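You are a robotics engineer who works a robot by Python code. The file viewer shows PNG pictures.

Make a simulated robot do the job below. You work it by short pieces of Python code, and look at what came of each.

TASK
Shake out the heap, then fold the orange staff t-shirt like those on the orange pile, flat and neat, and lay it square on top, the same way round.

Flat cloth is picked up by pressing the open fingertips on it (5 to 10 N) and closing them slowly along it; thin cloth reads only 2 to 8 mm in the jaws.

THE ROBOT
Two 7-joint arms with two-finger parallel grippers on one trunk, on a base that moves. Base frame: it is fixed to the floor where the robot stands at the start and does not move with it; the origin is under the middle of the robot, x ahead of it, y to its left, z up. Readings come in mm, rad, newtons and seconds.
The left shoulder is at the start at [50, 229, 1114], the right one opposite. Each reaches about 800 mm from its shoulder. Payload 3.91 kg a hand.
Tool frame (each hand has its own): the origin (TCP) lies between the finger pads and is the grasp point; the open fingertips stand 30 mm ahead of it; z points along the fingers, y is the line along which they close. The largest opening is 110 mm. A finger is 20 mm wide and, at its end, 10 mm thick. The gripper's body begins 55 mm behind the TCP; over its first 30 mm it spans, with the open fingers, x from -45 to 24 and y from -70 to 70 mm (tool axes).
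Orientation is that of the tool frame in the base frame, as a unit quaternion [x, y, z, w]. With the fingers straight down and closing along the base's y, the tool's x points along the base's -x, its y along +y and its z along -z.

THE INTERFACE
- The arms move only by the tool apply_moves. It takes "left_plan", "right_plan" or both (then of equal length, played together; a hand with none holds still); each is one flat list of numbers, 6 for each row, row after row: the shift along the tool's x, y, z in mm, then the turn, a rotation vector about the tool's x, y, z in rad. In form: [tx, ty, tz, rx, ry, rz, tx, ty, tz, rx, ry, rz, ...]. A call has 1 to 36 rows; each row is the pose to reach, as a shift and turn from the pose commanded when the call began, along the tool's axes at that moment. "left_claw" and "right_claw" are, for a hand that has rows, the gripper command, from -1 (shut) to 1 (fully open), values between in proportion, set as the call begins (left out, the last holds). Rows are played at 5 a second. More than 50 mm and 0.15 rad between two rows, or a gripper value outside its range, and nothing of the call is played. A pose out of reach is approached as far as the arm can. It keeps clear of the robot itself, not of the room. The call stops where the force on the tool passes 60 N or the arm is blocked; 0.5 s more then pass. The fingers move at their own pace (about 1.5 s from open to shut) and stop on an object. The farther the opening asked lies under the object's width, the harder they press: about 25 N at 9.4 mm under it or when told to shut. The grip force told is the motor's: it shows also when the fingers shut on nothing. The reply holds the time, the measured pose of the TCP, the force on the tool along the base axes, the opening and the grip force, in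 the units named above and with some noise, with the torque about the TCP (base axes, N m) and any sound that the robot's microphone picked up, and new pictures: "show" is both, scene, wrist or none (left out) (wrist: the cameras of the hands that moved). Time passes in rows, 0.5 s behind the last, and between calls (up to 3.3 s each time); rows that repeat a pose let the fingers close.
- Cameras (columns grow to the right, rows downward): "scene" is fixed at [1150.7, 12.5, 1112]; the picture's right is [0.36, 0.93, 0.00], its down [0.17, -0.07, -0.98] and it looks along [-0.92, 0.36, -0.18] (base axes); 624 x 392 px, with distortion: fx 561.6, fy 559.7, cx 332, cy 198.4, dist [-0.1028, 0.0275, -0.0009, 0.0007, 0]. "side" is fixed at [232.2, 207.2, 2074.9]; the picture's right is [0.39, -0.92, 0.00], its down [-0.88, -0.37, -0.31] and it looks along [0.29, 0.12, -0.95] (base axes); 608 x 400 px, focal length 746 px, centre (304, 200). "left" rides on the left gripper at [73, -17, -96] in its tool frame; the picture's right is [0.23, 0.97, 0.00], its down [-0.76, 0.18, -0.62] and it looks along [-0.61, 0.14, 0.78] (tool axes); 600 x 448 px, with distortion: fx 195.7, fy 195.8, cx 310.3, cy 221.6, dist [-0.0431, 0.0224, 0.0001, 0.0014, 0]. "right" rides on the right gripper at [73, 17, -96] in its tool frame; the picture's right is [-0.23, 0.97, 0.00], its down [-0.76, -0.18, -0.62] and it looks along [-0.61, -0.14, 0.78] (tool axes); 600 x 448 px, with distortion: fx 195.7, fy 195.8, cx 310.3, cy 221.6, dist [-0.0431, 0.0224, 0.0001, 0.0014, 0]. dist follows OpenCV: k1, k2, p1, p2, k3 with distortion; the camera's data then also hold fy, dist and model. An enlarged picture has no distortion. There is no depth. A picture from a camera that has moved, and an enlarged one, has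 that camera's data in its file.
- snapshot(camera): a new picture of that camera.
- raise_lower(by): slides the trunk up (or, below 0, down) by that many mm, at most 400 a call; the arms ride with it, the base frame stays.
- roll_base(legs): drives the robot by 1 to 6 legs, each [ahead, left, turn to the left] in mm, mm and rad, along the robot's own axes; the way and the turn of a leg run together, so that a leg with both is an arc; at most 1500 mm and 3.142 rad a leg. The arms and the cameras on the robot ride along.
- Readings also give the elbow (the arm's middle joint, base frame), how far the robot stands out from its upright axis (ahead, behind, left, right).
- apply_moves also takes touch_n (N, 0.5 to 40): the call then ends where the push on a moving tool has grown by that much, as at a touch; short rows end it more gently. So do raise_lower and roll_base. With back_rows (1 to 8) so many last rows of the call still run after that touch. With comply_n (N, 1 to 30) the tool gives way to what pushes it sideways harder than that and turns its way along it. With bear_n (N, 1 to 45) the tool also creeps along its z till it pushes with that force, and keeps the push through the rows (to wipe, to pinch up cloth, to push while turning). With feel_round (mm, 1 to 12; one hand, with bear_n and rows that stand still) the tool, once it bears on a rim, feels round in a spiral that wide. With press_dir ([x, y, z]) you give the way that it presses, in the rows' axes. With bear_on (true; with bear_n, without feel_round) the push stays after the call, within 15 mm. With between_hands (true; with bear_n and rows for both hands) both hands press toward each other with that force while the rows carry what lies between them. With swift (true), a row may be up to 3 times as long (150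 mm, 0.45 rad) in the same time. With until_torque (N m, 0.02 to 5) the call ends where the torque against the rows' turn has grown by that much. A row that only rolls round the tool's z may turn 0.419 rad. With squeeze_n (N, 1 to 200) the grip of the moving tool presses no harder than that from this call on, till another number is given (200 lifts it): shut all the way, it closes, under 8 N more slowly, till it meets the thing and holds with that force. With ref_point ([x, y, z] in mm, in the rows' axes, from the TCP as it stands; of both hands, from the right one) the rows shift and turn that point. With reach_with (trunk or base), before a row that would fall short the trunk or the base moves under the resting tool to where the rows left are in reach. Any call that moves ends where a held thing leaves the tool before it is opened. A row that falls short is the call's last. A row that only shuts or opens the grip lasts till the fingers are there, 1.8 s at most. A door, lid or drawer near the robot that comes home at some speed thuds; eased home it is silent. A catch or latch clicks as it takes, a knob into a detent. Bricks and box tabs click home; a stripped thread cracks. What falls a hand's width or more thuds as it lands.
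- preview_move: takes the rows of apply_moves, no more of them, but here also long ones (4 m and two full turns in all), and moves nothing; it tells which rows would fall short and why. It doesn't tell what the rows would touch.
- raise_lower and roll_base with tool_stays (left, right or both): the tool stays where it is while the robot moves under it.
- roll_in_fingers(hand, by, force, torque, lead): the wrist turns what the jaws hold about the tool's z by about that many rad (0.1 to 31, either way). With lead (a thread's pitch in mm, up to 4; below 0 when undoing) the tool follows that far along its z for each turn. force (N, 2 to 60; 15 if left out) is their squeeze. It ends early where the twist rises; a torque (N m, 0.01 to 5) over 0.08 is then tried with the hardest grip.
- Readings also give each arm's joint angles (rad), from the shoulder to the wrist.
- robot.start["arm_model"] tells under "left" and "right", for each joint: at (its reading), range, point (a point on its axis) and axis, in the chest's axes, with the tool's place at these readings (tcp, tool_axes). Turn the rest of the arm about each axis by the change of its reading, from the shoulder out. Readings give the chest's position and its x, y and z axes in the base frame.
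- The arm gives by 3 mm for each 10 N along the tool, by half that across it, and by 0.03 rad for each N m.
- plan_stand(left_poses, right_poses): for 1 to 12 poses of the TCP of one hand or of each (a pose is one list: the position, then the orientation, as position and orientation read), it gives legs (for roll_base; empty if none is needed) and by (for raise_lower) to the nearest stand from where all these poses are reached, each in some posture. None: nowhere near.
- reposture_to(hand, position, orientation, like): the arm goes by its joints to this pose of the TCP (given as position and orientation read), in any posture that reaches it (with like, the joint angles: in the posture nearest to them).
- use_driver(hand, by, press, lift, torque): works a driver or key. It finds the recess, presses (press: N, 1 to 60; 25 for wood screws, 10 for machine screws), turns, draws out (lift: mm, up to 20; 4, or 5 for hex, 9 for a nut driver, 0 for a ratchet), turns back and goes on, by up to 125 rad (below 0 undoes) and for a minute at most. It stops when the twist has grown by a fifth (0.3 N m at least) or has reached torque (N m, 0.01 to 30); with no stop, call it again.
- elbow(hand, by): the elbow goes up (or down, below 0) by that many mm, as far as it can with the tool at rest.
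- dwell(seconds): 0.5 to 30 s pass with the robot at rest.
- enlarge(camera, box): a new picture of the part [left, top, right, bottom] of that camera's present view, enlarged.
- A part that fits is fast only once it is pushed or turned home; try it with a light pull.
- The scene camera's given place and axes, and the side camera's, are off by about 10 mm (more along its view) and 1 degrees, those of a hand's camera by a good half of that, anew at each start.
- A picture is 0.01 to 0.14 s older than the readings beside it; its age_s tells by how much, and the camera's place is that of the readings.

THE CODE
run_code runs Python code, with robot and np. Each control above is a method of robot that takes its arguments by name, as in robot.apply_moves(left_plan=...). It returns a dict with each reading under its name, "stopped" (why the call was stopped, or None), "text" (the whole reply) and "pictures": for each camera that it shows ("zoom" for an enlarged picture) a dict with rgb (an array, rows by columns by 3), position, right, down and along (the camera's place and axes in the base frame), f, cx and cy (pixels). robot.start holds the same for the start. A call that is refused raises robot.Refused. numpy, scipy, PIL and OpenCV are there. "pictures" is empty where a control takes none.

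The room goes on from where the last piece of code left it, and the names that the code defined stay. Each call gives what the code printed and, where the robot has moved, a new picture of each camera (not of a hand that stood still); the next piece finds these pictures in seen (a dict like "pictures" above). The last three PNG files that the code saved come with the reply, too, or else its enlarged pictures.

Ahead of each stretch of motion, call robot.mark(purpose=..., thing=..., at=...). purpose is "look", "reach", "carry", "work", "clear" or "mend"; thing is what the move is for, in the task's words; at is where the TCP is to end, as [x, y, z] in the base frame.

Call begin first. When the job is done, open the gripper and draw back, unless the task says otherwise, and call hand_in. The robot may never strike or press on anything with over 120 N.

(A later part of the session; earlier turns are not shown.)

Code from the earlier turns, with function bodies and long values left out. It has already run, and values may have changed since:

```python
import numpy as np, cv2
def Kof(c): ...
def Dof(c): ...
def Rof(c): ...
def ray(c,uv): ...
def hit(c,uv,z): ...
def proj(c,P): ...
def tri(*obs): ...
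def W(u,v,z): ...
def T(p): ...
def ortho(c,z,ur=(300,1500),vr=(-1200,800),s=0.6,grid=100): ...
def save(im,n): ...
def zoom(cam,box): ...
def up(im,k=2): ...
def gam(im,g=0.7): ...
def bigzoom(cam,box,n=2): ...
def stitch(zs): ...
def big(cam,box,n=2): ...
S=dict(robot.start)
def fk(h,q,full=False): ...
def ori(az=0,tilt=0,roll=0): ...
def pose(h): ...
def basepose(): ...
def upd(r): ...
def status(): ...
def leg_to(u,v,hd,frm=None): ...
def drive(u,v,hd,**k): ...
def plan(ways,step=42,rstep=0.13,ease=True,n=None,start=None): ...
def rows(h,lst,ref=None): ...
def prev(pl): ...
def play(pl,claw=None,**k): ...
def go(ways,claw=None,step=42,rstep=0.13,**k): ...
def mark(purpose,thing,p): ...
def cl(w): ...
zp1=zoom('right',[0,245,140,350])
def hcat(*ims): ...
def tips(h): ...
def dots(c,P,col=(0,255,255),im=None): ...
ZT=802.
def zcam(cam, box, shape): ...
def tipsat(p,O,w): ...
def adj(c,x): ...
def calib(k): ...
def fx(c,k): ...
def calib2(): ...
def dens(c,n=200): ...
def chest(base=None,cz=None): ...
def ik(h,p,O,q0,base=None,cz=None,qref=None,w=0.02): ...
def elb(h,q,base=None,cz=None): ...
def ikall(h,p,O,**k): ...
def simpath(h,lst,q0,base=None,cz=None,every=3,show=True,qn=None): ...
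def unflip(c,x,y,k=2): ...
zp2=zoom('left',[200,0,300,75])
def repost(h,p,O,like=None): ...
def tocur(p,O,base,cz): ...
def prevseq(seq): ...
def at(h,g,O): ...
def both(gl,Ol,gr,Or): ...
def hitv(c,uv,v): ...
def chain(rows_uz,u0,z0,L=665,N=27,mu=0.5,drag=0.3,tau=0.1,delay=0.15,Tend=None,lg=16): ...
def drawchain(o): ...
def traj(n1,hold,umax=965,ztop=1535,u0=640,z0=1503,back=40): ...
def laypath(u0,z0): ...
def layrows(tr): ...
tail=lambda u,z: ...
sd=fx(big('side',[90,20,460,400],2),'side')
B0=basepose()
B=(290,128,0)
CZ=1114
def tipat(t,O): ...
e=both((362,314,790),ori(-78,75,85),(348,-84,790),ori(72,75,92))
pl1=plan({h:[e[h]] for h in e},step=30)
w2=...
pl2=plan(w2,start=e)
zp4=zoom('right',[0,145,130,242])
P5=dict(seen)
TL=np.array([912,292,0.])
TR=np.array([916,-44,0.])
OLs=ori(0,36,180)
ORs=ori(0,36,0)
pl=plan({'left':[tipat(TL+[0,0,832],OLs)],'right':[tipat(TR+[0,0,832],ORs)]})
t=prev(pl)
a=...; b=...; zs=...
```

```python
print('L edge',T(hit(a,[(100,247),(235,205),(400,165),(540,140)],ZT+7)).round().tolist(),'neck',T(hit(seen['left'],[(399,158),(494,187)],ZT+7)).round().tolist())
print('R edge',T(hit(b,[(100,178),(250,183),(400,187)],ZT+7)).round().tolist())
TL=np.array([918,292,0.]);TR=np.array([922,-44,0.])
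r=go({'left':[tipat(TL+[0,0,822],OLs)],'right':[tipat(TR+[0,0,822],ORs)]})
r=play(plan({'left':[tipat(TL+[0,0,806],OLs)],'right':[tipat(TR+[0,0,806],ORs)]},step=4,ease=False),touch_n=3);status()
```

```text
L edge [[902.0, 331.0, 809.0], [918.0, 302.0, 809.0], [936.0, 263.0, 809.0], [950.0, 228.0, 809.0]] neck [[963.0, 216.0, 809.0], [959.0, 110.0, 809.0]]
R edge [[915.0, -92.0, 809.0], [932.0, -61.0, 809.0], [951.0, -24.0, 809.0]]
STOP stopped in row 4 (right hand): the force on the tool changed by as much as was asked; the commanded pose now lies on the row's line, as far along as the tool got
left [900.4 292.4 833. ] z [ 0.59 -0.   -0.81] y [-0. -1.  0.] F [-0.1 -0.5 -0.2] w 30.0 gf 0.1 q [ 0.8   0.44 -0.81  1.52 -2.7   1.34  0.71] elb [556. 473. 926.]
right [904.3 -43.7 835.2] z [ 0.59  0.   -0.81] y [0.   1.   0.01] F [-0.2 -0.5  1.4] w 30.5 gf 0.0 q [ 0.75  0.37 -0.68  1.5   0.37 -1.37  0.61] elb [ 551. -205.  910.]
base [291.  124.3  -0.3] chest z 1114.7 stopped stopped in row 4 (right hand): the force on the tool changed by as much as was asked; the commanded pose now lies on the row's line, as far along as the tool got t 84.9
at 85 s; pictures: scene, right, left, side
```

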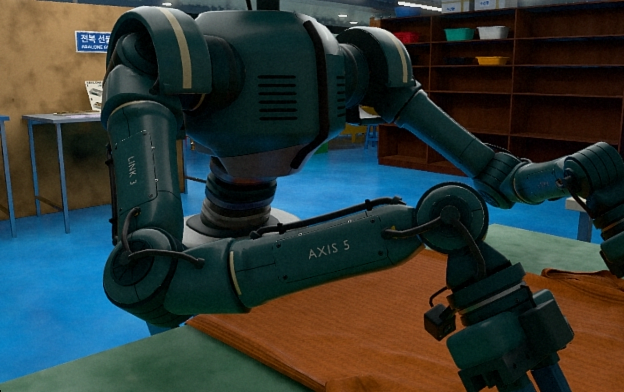

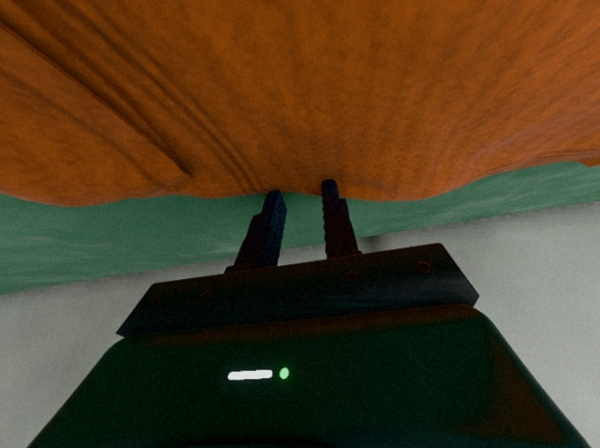

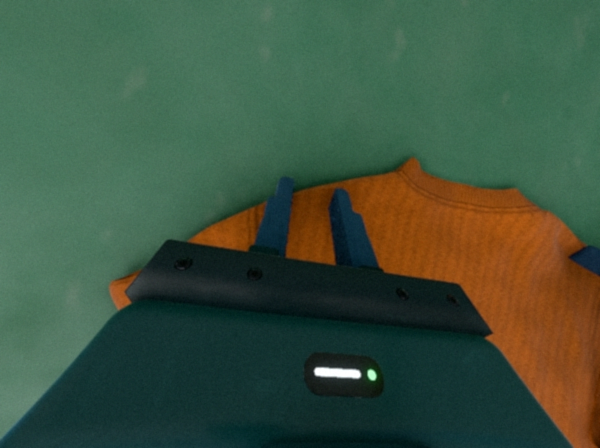

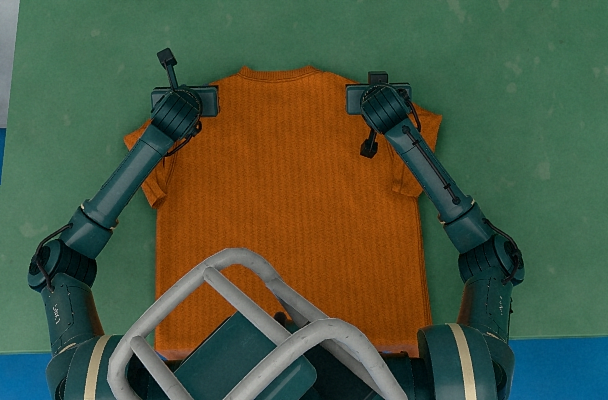

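```python
def still(hs,n,claw=None,**k):
    a={h+'_plan':[0.]*6*n for h in hs}
    if claw is not None: a.update({h+'_claw':claw for h in hs})
    return upd(robot.apply_moves(**a,**k))
LR=('left','right')
r=still(LR,3,bear_n=5);status()
r=still(LR,4,claw=-1,bear_n=5);status()
a=zoom('left',[230,130,400,257]);b=zoom('right',[220,130,390,257]);save(hcat(gam(a['rgb']),gam(b['rgb'])),'b.png')
```

```text
left [903.2 292.5 828.5] z [ 0.59 -0.   -0.81] y [-0. -1.  0.] F [-0.6 -0.4 -0.1] w 30.0 gf 0.2 q [ 0.8   0.44 -0.82  1.5  -2.7   1.32  0.71] elb [557. 472. 926.]
right [905.2 -43.7 835. ] z [ 0.59  0.   -0.81] y [0.   1.   0.01] F [-1.1 -0.6  3.6] w 30.5 gf 0.1 q [ 0.75  0.37 -0.68  1.5   0.37 -1.36  0.61] elb [ 552. -204.  910.]
base [291.  124.3  -0.3] chest z 1114.8 stopped None t 85.9
left [912.  292.3 819.5] z [ 0.59 -0.   -0.81] y [-0. -1. -0.] F [-1.4 -0.9  4.7] w 0.0 gf 18.8 q [ 0.81  0.42 -0.83  1.44 -2.71  1.28  0.69] elb [560. 466. 925.]
right [906.1 -43.1 834.8] z [ 0.6  0.  -0.8] y [-0.    1.    0.01] F [-1.3  0.2  5.9] w 4.1 gf 5.8 q [ 0.75  0.36 -0.68  1.49  0.36 -1.35  0.61] elb [ 551. -204.  910.]
base [291.  124.3  -0.3] chest z 1114.8 stopped None t 91.8
at 92 s; pictures: scene, right, left, side, b.png
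```

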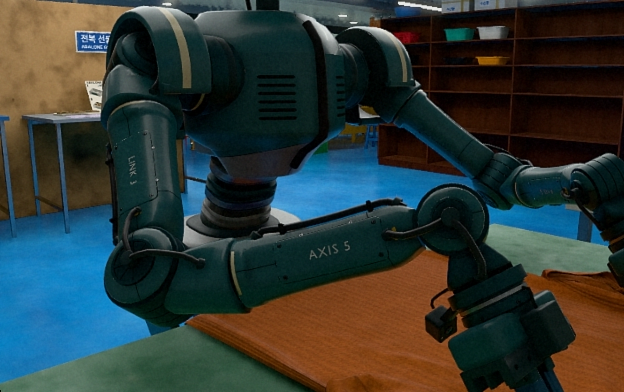

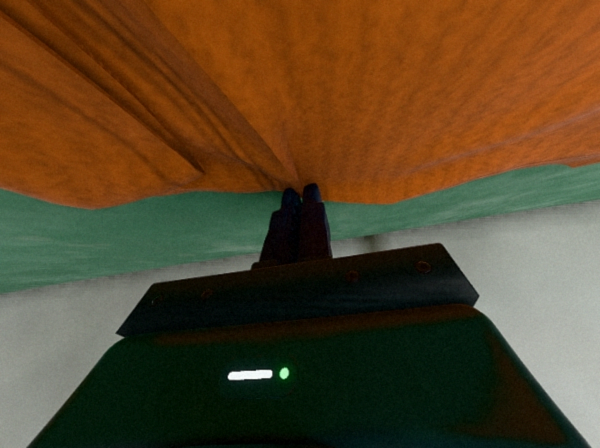

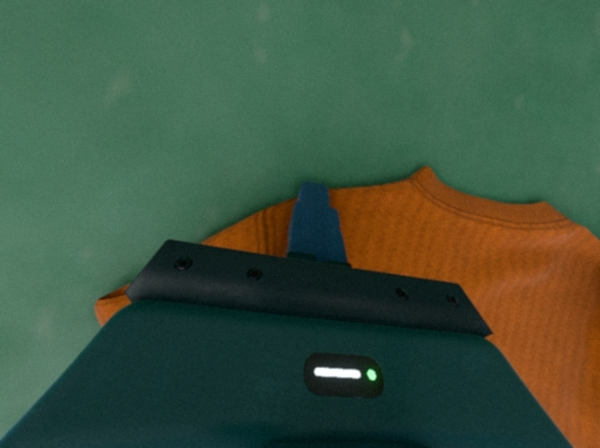

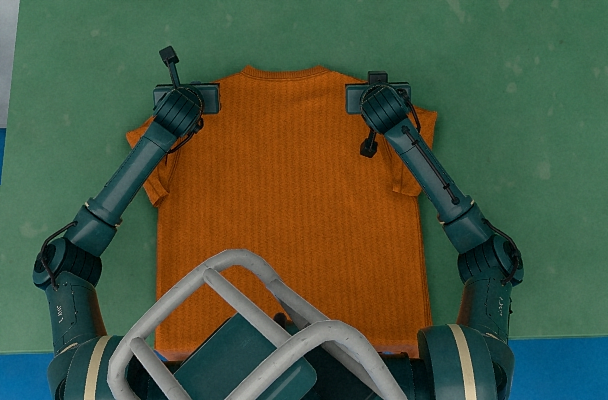

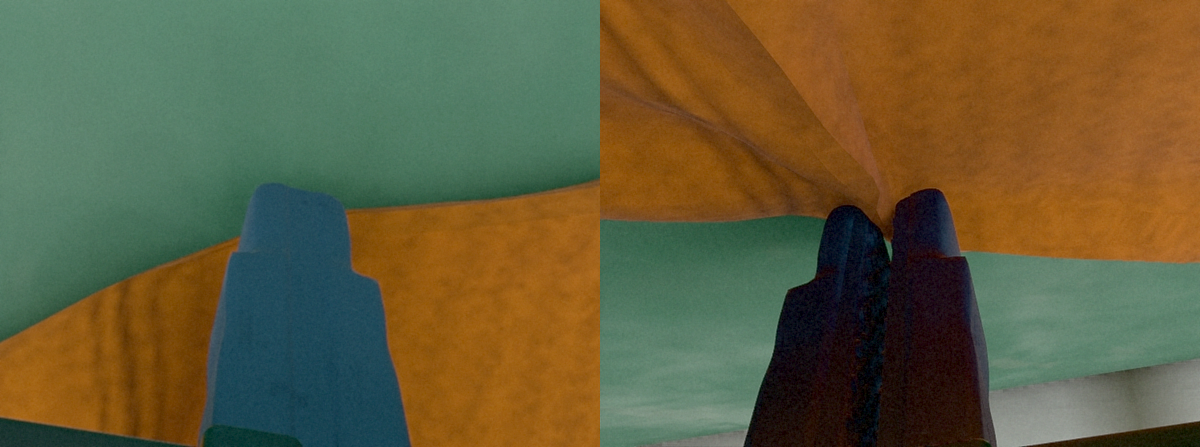

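```python
mark('mend','the left shoulder of the t-shirt',(903,290,820))
p,O=pose('left')
r=play({'left':[(p+np.array([-3,0,7]),O),(p+np.array([-9,-2,7]),O),(p+np.array([-9,-2,6]),O),(p+np.array([-9,-2,1]),O)]},claw={'left':cl(30)})
r=still(['left'],3,bear_n=5);status()
```

```text
left [903.8 289.9 819.7] z [ 0.6  0.  -0.8] y [-0.   -1.   -0.01] F [-1.8 -0.6  6.3] w 30.0 gf 0.1 q [ 0.83  0.46 -0.89  1.48 -2.69  1.27  0.75] elb [560. 476. 932.]
right [906.2 -43.1 834.9] z [ 0.6  0.  -0.8] y [-0.    1.    0.01] F [-0.4  0.4  5.3] w 3.8 gf 5.7 q [ 0.75  0.36 -0.68  1.49  0.36 -1.35  0.61] elb [ 551. -204.  910.]
base [291.  124.3  -0.3] chest z 1115.3 stopped None t 93.9
at 94 s; pictures: scene, left, side
```

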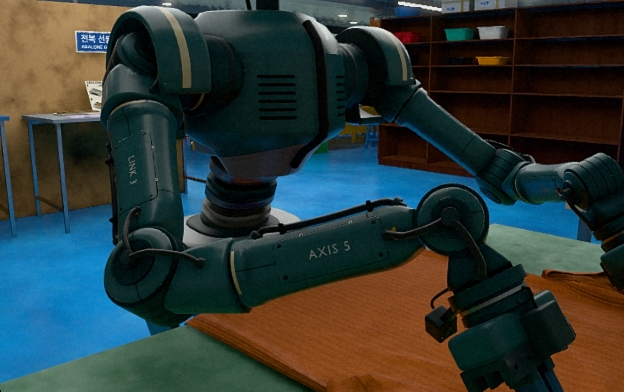

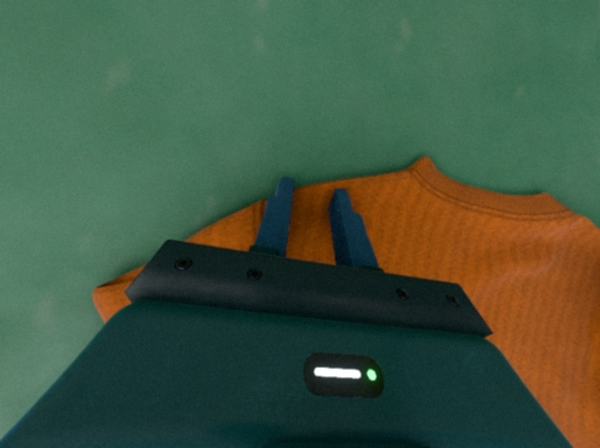

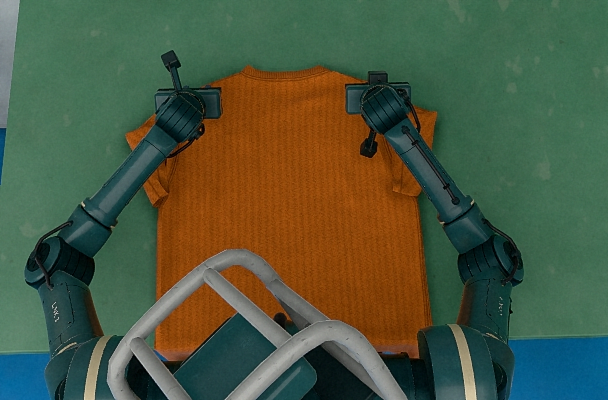

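```python
r=still(['left'],4,claw=-1,bear_n=5);status();print(r['text'][:60],r['text'][-420:])
a=zoom('left',[230,130,400,257]);save(gam(a['rgb']),'b.png')
```

```text
left [904.7 289.3 819.5] z [ 0.59 -0.   -0.81] y [-0. -1. -0.] F [-2.1 -1.2  7.1] w 3.2 gf 7.8 q [ 0.83  0.46 -0.89  1.47 -2.68  1.27  0.75] elb [561. 476. 932.]
right [906.3 -43.  834.9] z [ 0.6  0.  -0.8] y [-0.    1.    0.01] F [-0.3  0.1  5. ] w 3.8 gf 5.6 q [ 0.75  0.36 -0.68  1.49  0.36 -1.35  0.61] elb [ 551. -204.  910.]
base [291.  124.3  -0.3] chest z 1115.3 stopped None t 99.6
clock: 99.6
left_position: [704.4, 637.2, 819.5]
left_orient t_joint angles: [0.747, 0.365, -0.684, 1.491, 0.365, -1.353, 0.611]
right_elbow: [585.9, 41.8, 910.0]
left joints allow a turn about the tool's z of: [4.538, -2.443]
trunk travel left (down, up): [-335.0, 168.0]
robot x, y, heading: [213.7, 233.4, 0.421]
stands out: [650.0, 300.0, 420.0, 400.0]
chest position: [212.1, 233.1, 1115.3]
chest axes: [[0.9112, 0.412, 0.0014], [-0.412, 0.9112, 0.0], [-0.0013, -0.0006, 1.0]]
at 100 s; pictures: scene, left, side, b.png
```

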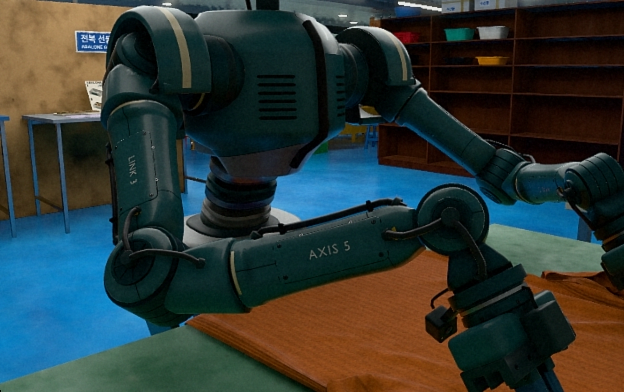

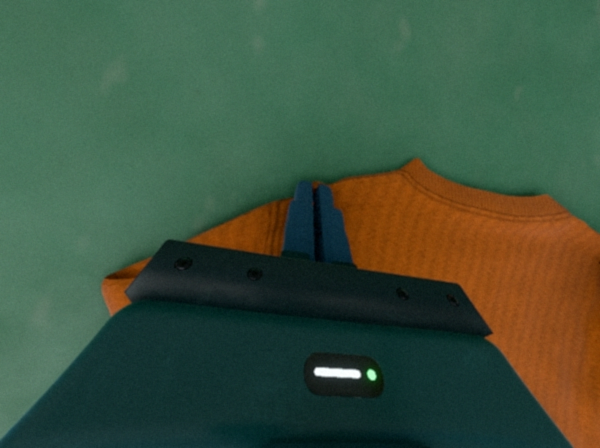

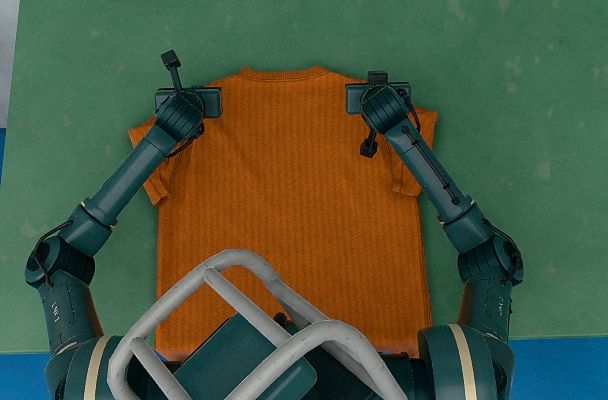

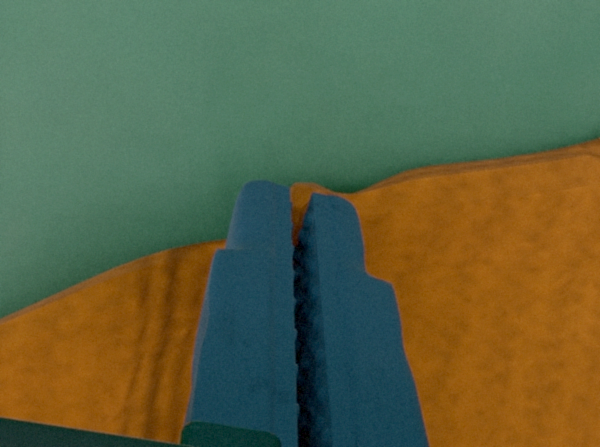

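```python
pL,OL=pose('left');pR,OR=pose('right');ZL0,ZR0=pL[2],pR[2]
mark('work','slide the t-shirt back onto the table',pL+[105,0,5])
d=[np.array([0,0,8.]),np.array([55,0,10.]),np.array([105,0,8.])]
pl=plan({'left':[(pL+x+[0,1,0],OL) for x in d],'right':[(pR+x-[0,1,0],OR) for x in d]},step=16);t=prev(pl);print(t)
if 'every row' in t:
    r=play(pl,claw={'left':-1,'right':-1});status()
    zs=fx(big('side',[110,0,470,380]),'side');save(gam(zs['rgb'],0.8),'a.png')
```

```text
every row is in reach
left [1009.1  291.2  823.2] z [ 0.59  0.01 -0.81] y [ 0.01 -1.   -0.  ] F [-0.6 -1.1 -0.5] w 3.2 gf 8.0 q [ 1.1   0.22 -0.96  0.8  -2.54  1.02  0.53] elb [619. 404. 986.]
right [1010.9  -44.9  839.6] z [ 0.59  0.   -0.81] y [0. 1. 0.] F [-0.7  0.4  0. ] w 3.8 gf 5.3 q [ 1.04  0.15 -0.67  0.83  0.42 -1.1   0.4 ] elb [ 615. -139.  972.]
base [291.  124.3  -0.3] chest z 1114.0 stopped None t 101.9
at 103 s; pictures: scene, right, left, side, a.png
```

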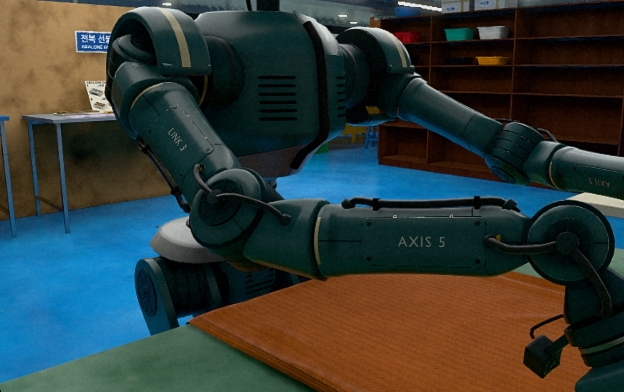

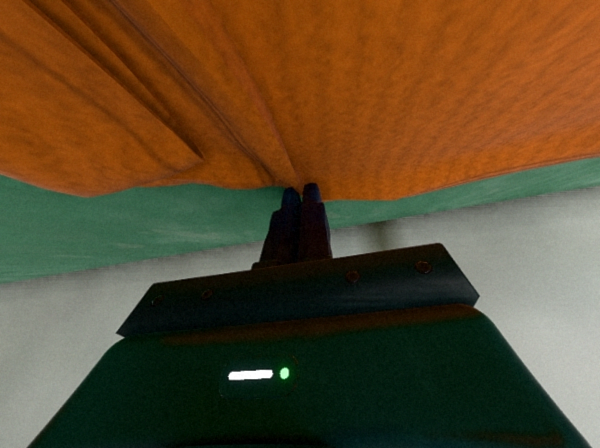

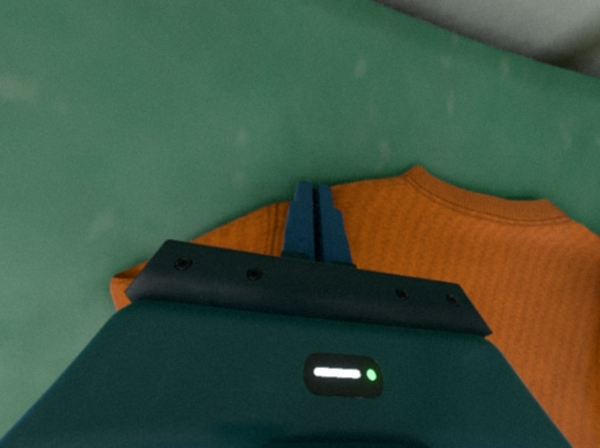

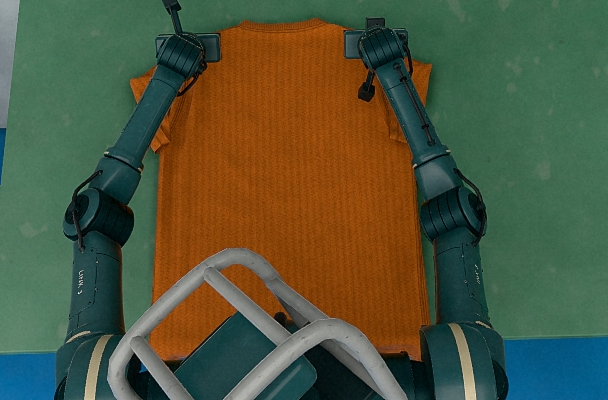

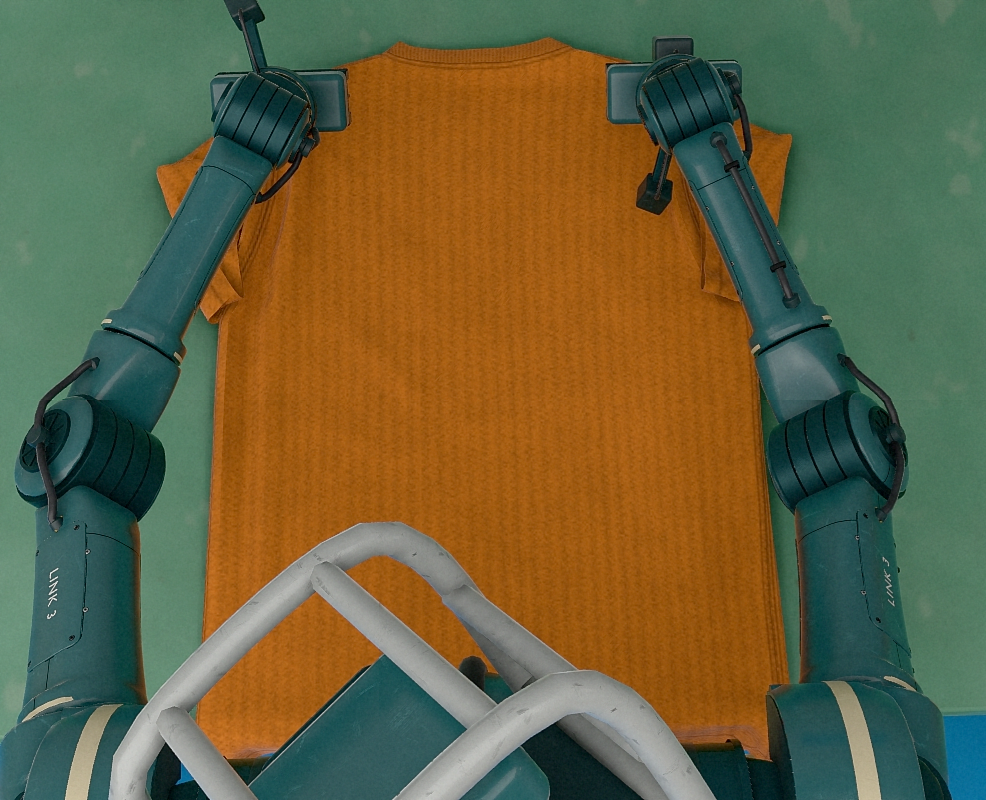

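```python
pL,OL=pose('left');pR,OR=pose('right')
mark('clear','the shoulders of the t-shirt',pL+[-20,0,80])
r=play({'left':[(pL+[4,0,-1.5],OL),(pL+[7,0,-3],OL)],'right':[(pR+[4,0,-2],OR),(pR+[7,0,-4],OR)]})
r=still(LR,3,bear_n=2.5);status()
r=still(LR,3,claw=cl(28));status()
pL,OL=pose('left');pR,OR=pose('right')
pl=plan({'left':[(pL+[-3,0,25],OL),((900,470,945),ori(0,20,180))],'right':[(pR+[-3,0,25],OR),((900,-210,950),ori(0,20,0))]});t=prev(pl);print(t)
if 'every row' in t:
    r=play(pl);status()
    sd=fx(big('side',[90,0,460,380],2),'side');save(ortho(sd,ZT+6,ur=(400,1130),vr=(-220,480),s=1.3,grid=50),'b.png')
```

```text
left [1017.6  291.5  818.5] z [ 0.59  0.   -0.81] y [ 0. -1. -0.] F [-1.  -1.3  0.7] w 3.2 gf 7.9 q [ 1.13  0.18 -0.95  0.7  -2.53  0.98  0.49] elb [624. 391. 992.]
right [1018.2  -44.8  835.5] z [ 0.59  0.   -0.81] y [0. 1. 0.] F [-0.1  0.2  1.8] w 3.8 gf 5.1 q [ 1.07  0.13 -0.67  0.75  0.42 -1.06  0.38] elb [ 618. -132.  978.]
base [291.  124.3  -0.3] chest z 1114.0 stopped None t 105.5
left [1018.1  292.2  818.2] z [ 0.59  0.01 -0.81] y [ 0.01 -1.   -0.  ] F [-0.5 -0.3  0.1] w 28.1 gf 0.0 q [ 1.13  0.18 -0.95  0.7  -2.53  0.97  0.49] elb [624. 391. 992.]
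right [1018.1  -44.9  835.5] z [ 0.59 -0.   -0.81] y [ 0.  1. -0.] F [-0.3 -0.7  2.2] w 27.5 gf 0.1 q [ 1.07  0.13 -0.68  0.74  0.42 -1.06  0.38] elb [ 619. -131.  979.]
base [291.  124.3  -0.3] chest z 1114.0 stopped None t 106.8
every row is in reach
left [900.2 470.1 944.5] z [ 0.34 -0.   -0.94] y [-0. -1.  0.] F [ 0.3 -0.6 -0.5] w 28.1 gf 0.0 q [ 1.12  0.74 -0.76  1.31 -2.16  1.61  0.32] elb [ 563.  552. 1024.]
right [ 900.6 -210.3  947.8] z [ 0.35  0.01 -0.94] y [0.   1.   0.01] F [ 0.1 -0.3 -0.2] w 27.8 gf 0.1 q [ 1.01  0.58 -0.47  1.32  0.74 -1.75  0.24] elb [ 573. -267.  989.]
base [291.  124.3  -0.3] chest z 1114.3 stopped None t 108.8
at 109 s; pictures: scene, right, left, side, b.png
```

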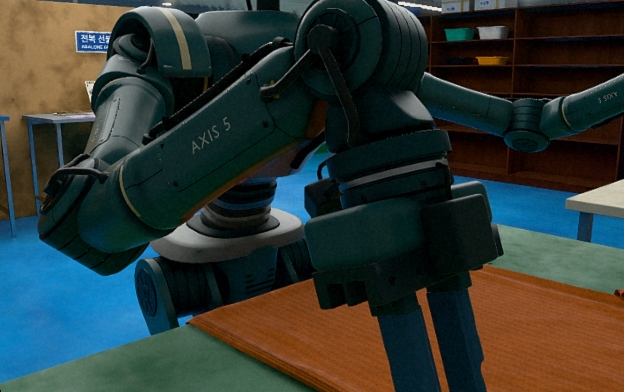

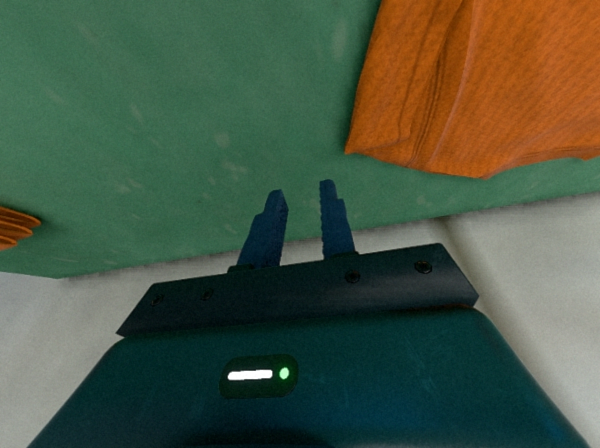

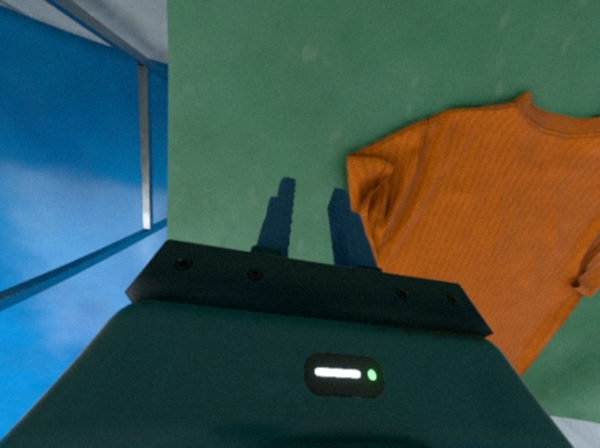

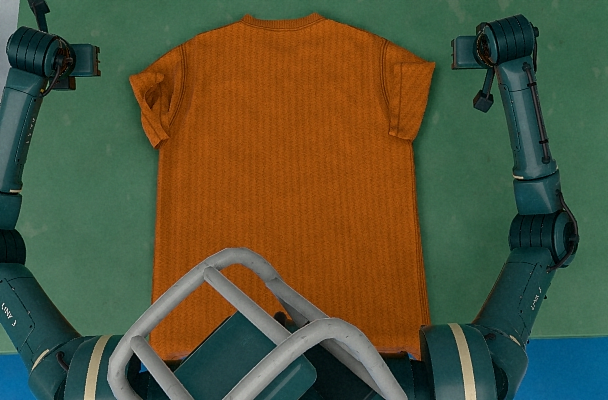

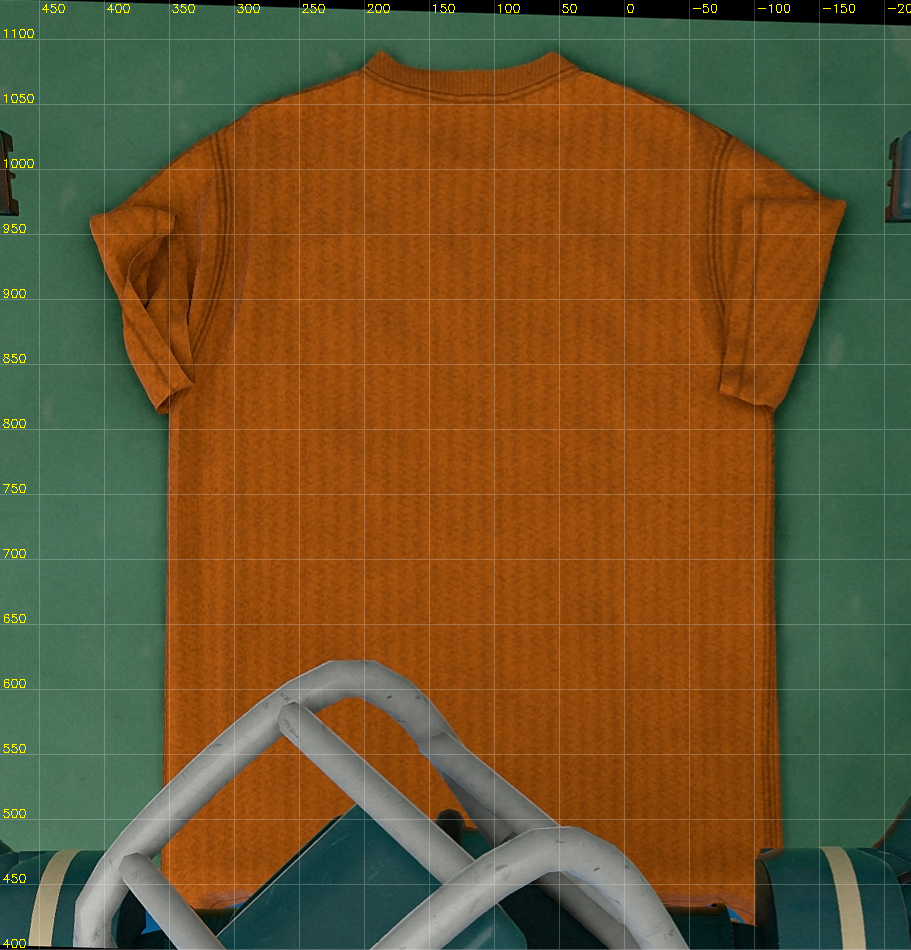

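```python
ims=[ortho(z_,ZT+55,ur=(540,1040),vr=(-1120,-560),s=1.05,grid=50) for z_ in(zp1,zp2,zp4)]
save(np.vstack([hcat(ims[0],ims[1]),hcat(ims[2],ortho(zp4,ZT+3,ur=(540,1040),vr=(-1120,-560),s=1.05,grid=50))]),'a.png')
save(hcat(zp4['rgb'],zp2['rgb']),'b.png')
c5=P5['right'];print(T(hit(c5,[(256,129),(241,27),(432,124)],ZT+8)).round(),'true approx (868,-173),(708,-112),(978,72)')
print('far edge',T(hit(c5,[(107,228),(250,201),(400,172),(550,143)],ZT)).round().tolist())
```

```text
[[ 870. -172.  810.]
 [ 712. -116.  810.]
 [ 982.  206.  810.]] true approx (868,-173),(708,-112),(978,72)
far edge [[1181.0, -1002.0, 802.0], [1207.0, -358.0, 802.0], [1217.0, 194.0, 802.0], [1227.0, 649.0, 802.0]]
at 109 s; pictures: a.png, b.png
```

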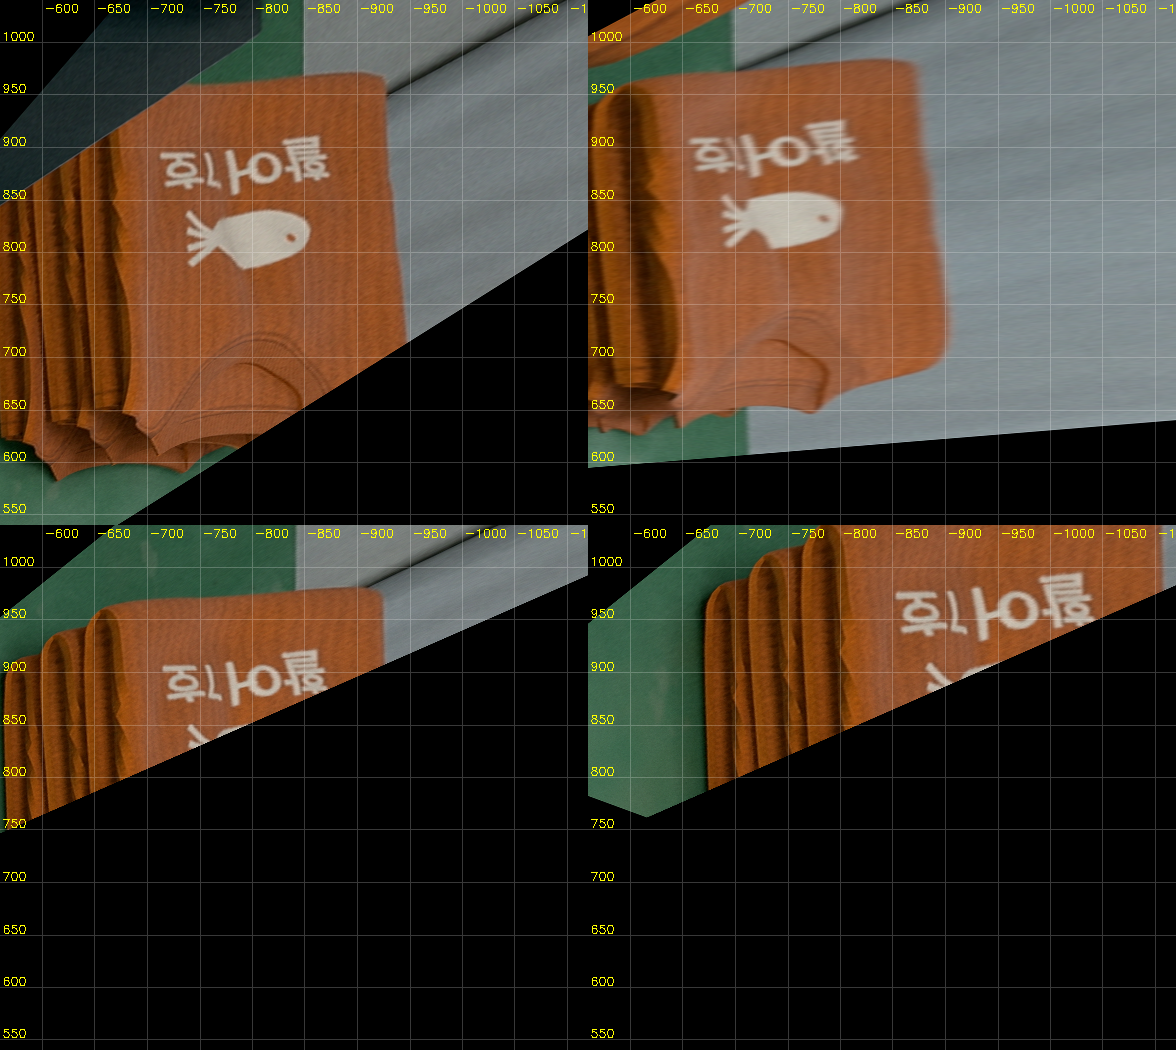

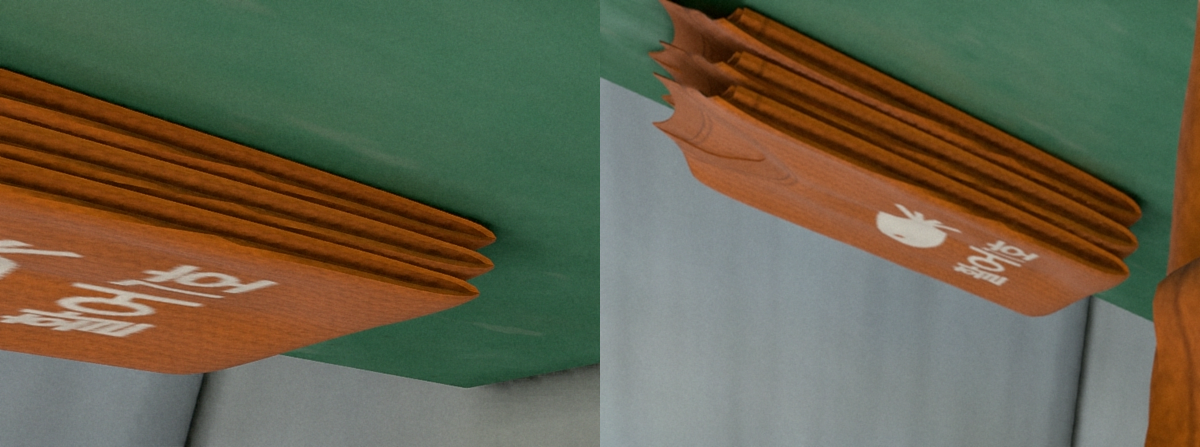

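```python
sl=fx(zoom('side',[100,55,220,155]),'side');sr=fx(zoom('side',[350,50,470,150]),'side')
al=zoom('left',[320,130,440,270]);ar=zoom('right',[320,0,520,180])
save(up(hcat(gam(sl['rgb'][:,100:500]),gam(sr['rgb'][:,100:500])),1.6),'a.png')
save(hcat(gam(al['rgb']),gam(ar['rgb'])),'b.png')
zc=fx(zoom('scene',[540,240,624,330]),'scene');save(gam(zc['rgb'],0.6),'c.png')
```

```text
at 109 s; pictures: a.png, b.png, c.png
```

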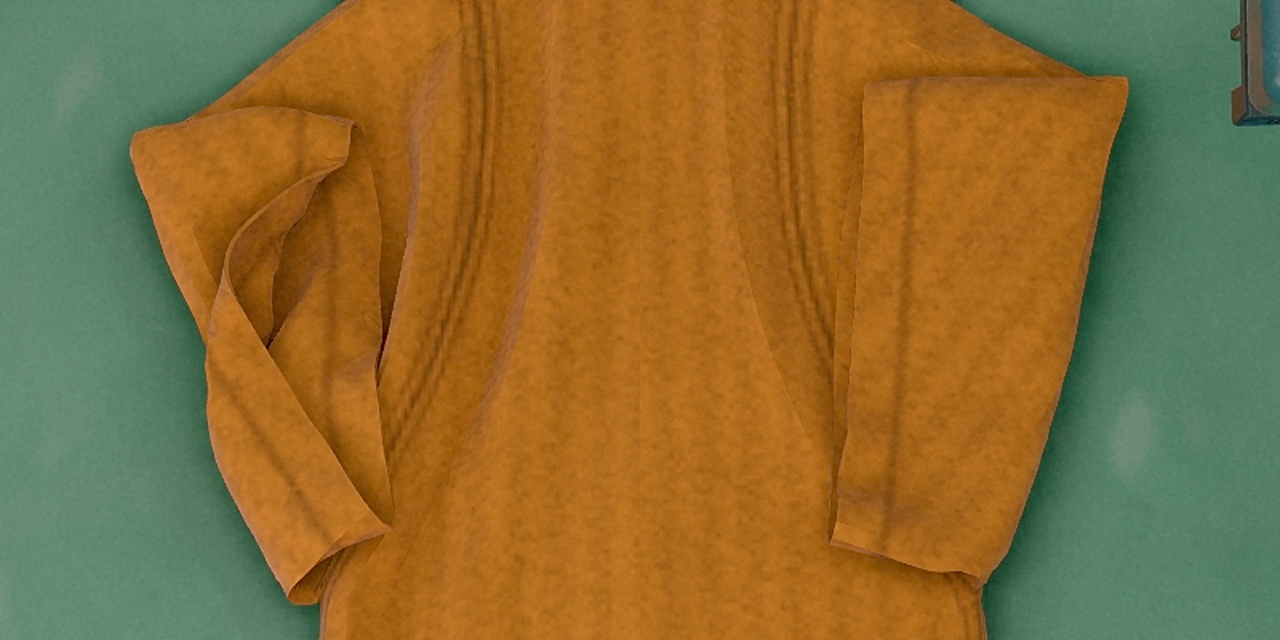

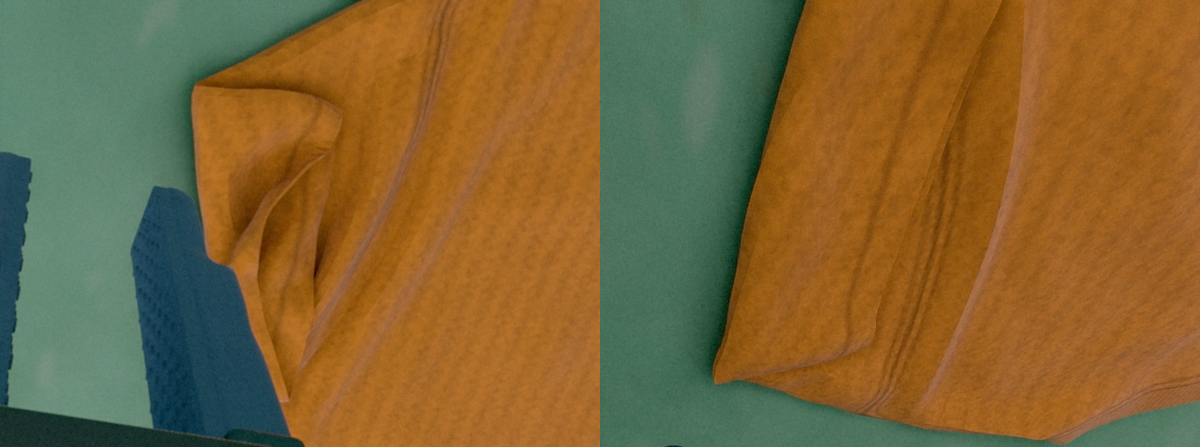

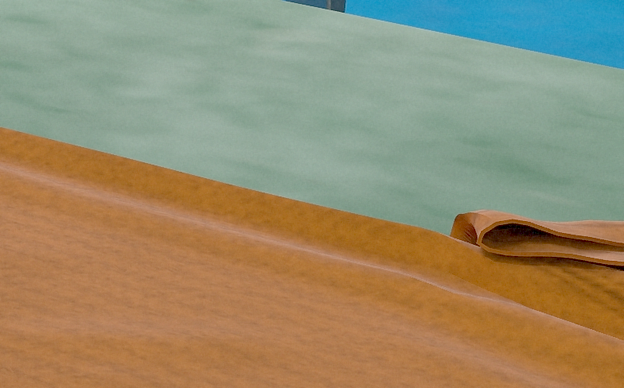

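```python
print('right opening',T(hit(sr,[((865/1.6-400)+100,90/1.6),((855/1.6-400)+100,250/1.6),((835/1.6-400)+100,540/1.6)],ZT+9)).round().tolist())
print('right cam',T(hit(ar,[(270,345),(335,170),(395,10)],ZT+9)).round().tolist())
Or_=ori(-6,24,0);tR=np.array([942,-98,0.])
mark('reach','the right sleeve of the t-shirt',tipat(tR+[0,0,812],Or_)[0])
pl=plan({'right':[tipat(tR+[-4,-12,862],Or_),tipat(tR+[0,0,826],Or_)]});t=prev(pl);print(t)
if 'every row' in t:
    r=play(pl,claw={'right':cl(40)});status()
    b=zoom('right',[220,110,400,245]);save(up(gam(b['rgb'])),'b.png')
```

```text
right opening [[972.0, -92.0, 811.0], [920.0, -85.0, 811.0], [828.0, -74.0, 811.0]]
right cam [[975.0, -91.0, 811.0], [901.0, -82.0, 811.0], [862.0, -78.0, 811.0]]
every row is in reach
left [900.3 469.8 944.4] z [ 0.34 -0.   -0.94] y [-0. -1.  0.] F [-0.  -0.5 -0.4] w 28.1 gf 0.1 q [ 1.12  0.74 -0.76  1.31 -2.16  1.61  0.32] elb [ 563.  551. 1024.]
right [929.5 -97.5 854.1] z [ 0.4  -0.04 -0.91] y [ 0.1   0.99 -0.  ] F [ 0.  -0.2 -0.1] w 39.7 gf 0.0 q [ 0.92  0.34 -0.61  1.24  0.5  -1.53  0.5 ] elb [ 585. -197.  947.]
base [291.  124.3  -0.3] chest z 1114.4 stopped None t 110.7
at 111 s; pictures: scene, right, side, b.png
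```

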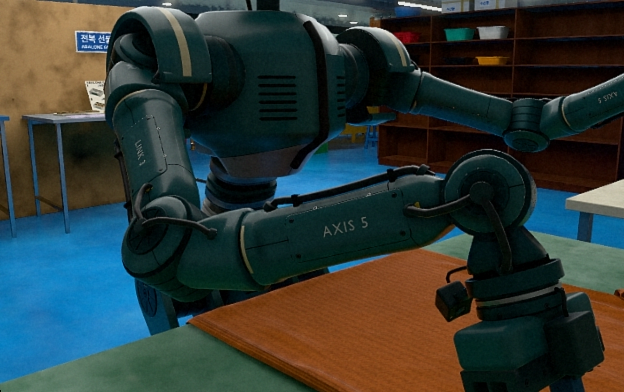

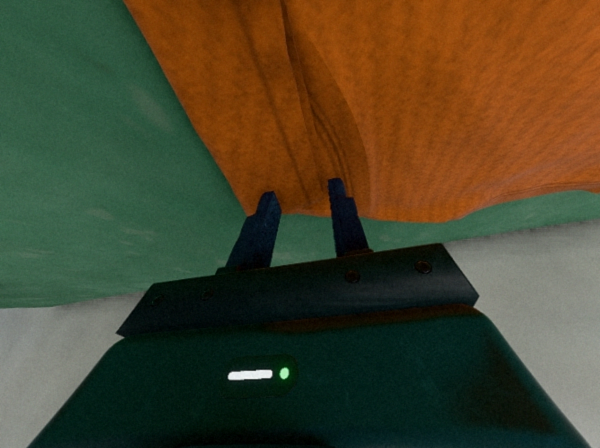

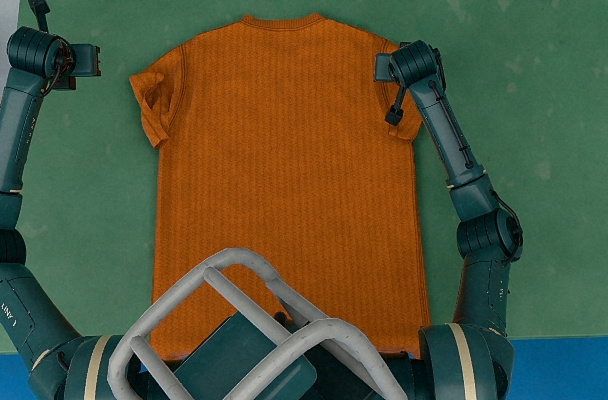

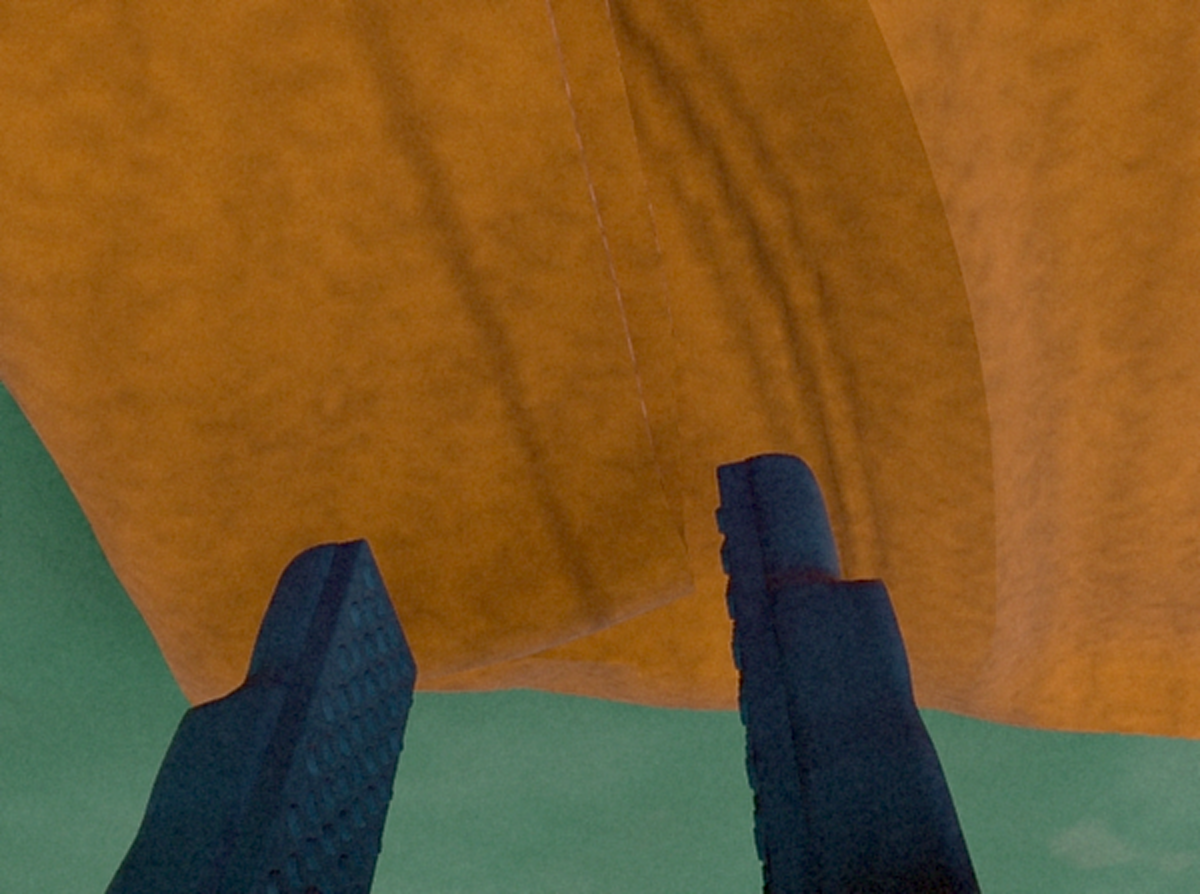

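```python
tR=np.array([942,-96,0.])
r=play(plan({'right':[tipat(tR+[0,0,806],Or_)]},step=4,ease=False),touch_n=2);status()
b0=zoom('right',[220,110,400,245])
r=still(['right'],4,claw=-1,bear_n=3);status()
b=zoom('right',[220,110,400,245]);save(hcat(gam(b0['rgb']),gam(b['rgb'])),'b.png')
```

```text
STOP stopped in row 6 (right hand): the force on the tool changed by as much as was asked; the commanded pose now lies on the row's line, as far along as the tool got
left [900.1 469.8 944.5] z [ 0.34 -0.   -0.94] y [-0. -1.  0.] F [ 0.1 -0.6 -0.4] w 28.1 gf 0.0 q [ 1.12  0.74 -0.76  1.31 -2.16  1.61  0.32] elb [ 563.  551. 1024.]
right [930.4 -95.2 838.3] z [ 0.4  -0.05 -0.91] y [ 0.1   0.99 -0.  ] F [ 0.1 -0.6  1.2] w 39.7 gf 0.0 q [ 0.9   0.33 -0.61  1.21  0.49 -1.5   0.5 ] elb [ 583. -195.  942.]
base [291.  124.3  -0.3] chest z 1114.3 stopped stopped in row 6 (right hand): the force on the tool changed by as much as was asked; the commanded pose now lies on the row's line, as far along as the tool got t 112.5
left [900.1 469.8 944.6] z [ 0.34 -0.   -0.94] y [-0. -1. -0.] F [ 0.  -0.7 -0.3] w 28.1 gf 0.0 q [ 1.12  0.74 -0.76  1.31 -2.16  1.61  0.32] elb [ 563.  551. 1024.]
right [930.5 -95.4 838. ] z [ 0.41 -0.04 -0.91] y [0.1  0.99 0.  ] F [ 0.2 -0.8  3.4] w 4.1 gf 24.7 q [ 0.89  0.33 -0.61  1.22  0.49 -1.49  0.5 ] elb [ 581. -196.  941.]
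base [291.  124.3  -0.3] chest z 1114.4 stopped None t 114.7
at 115 s; pictures: scene, right, side, b.png
```

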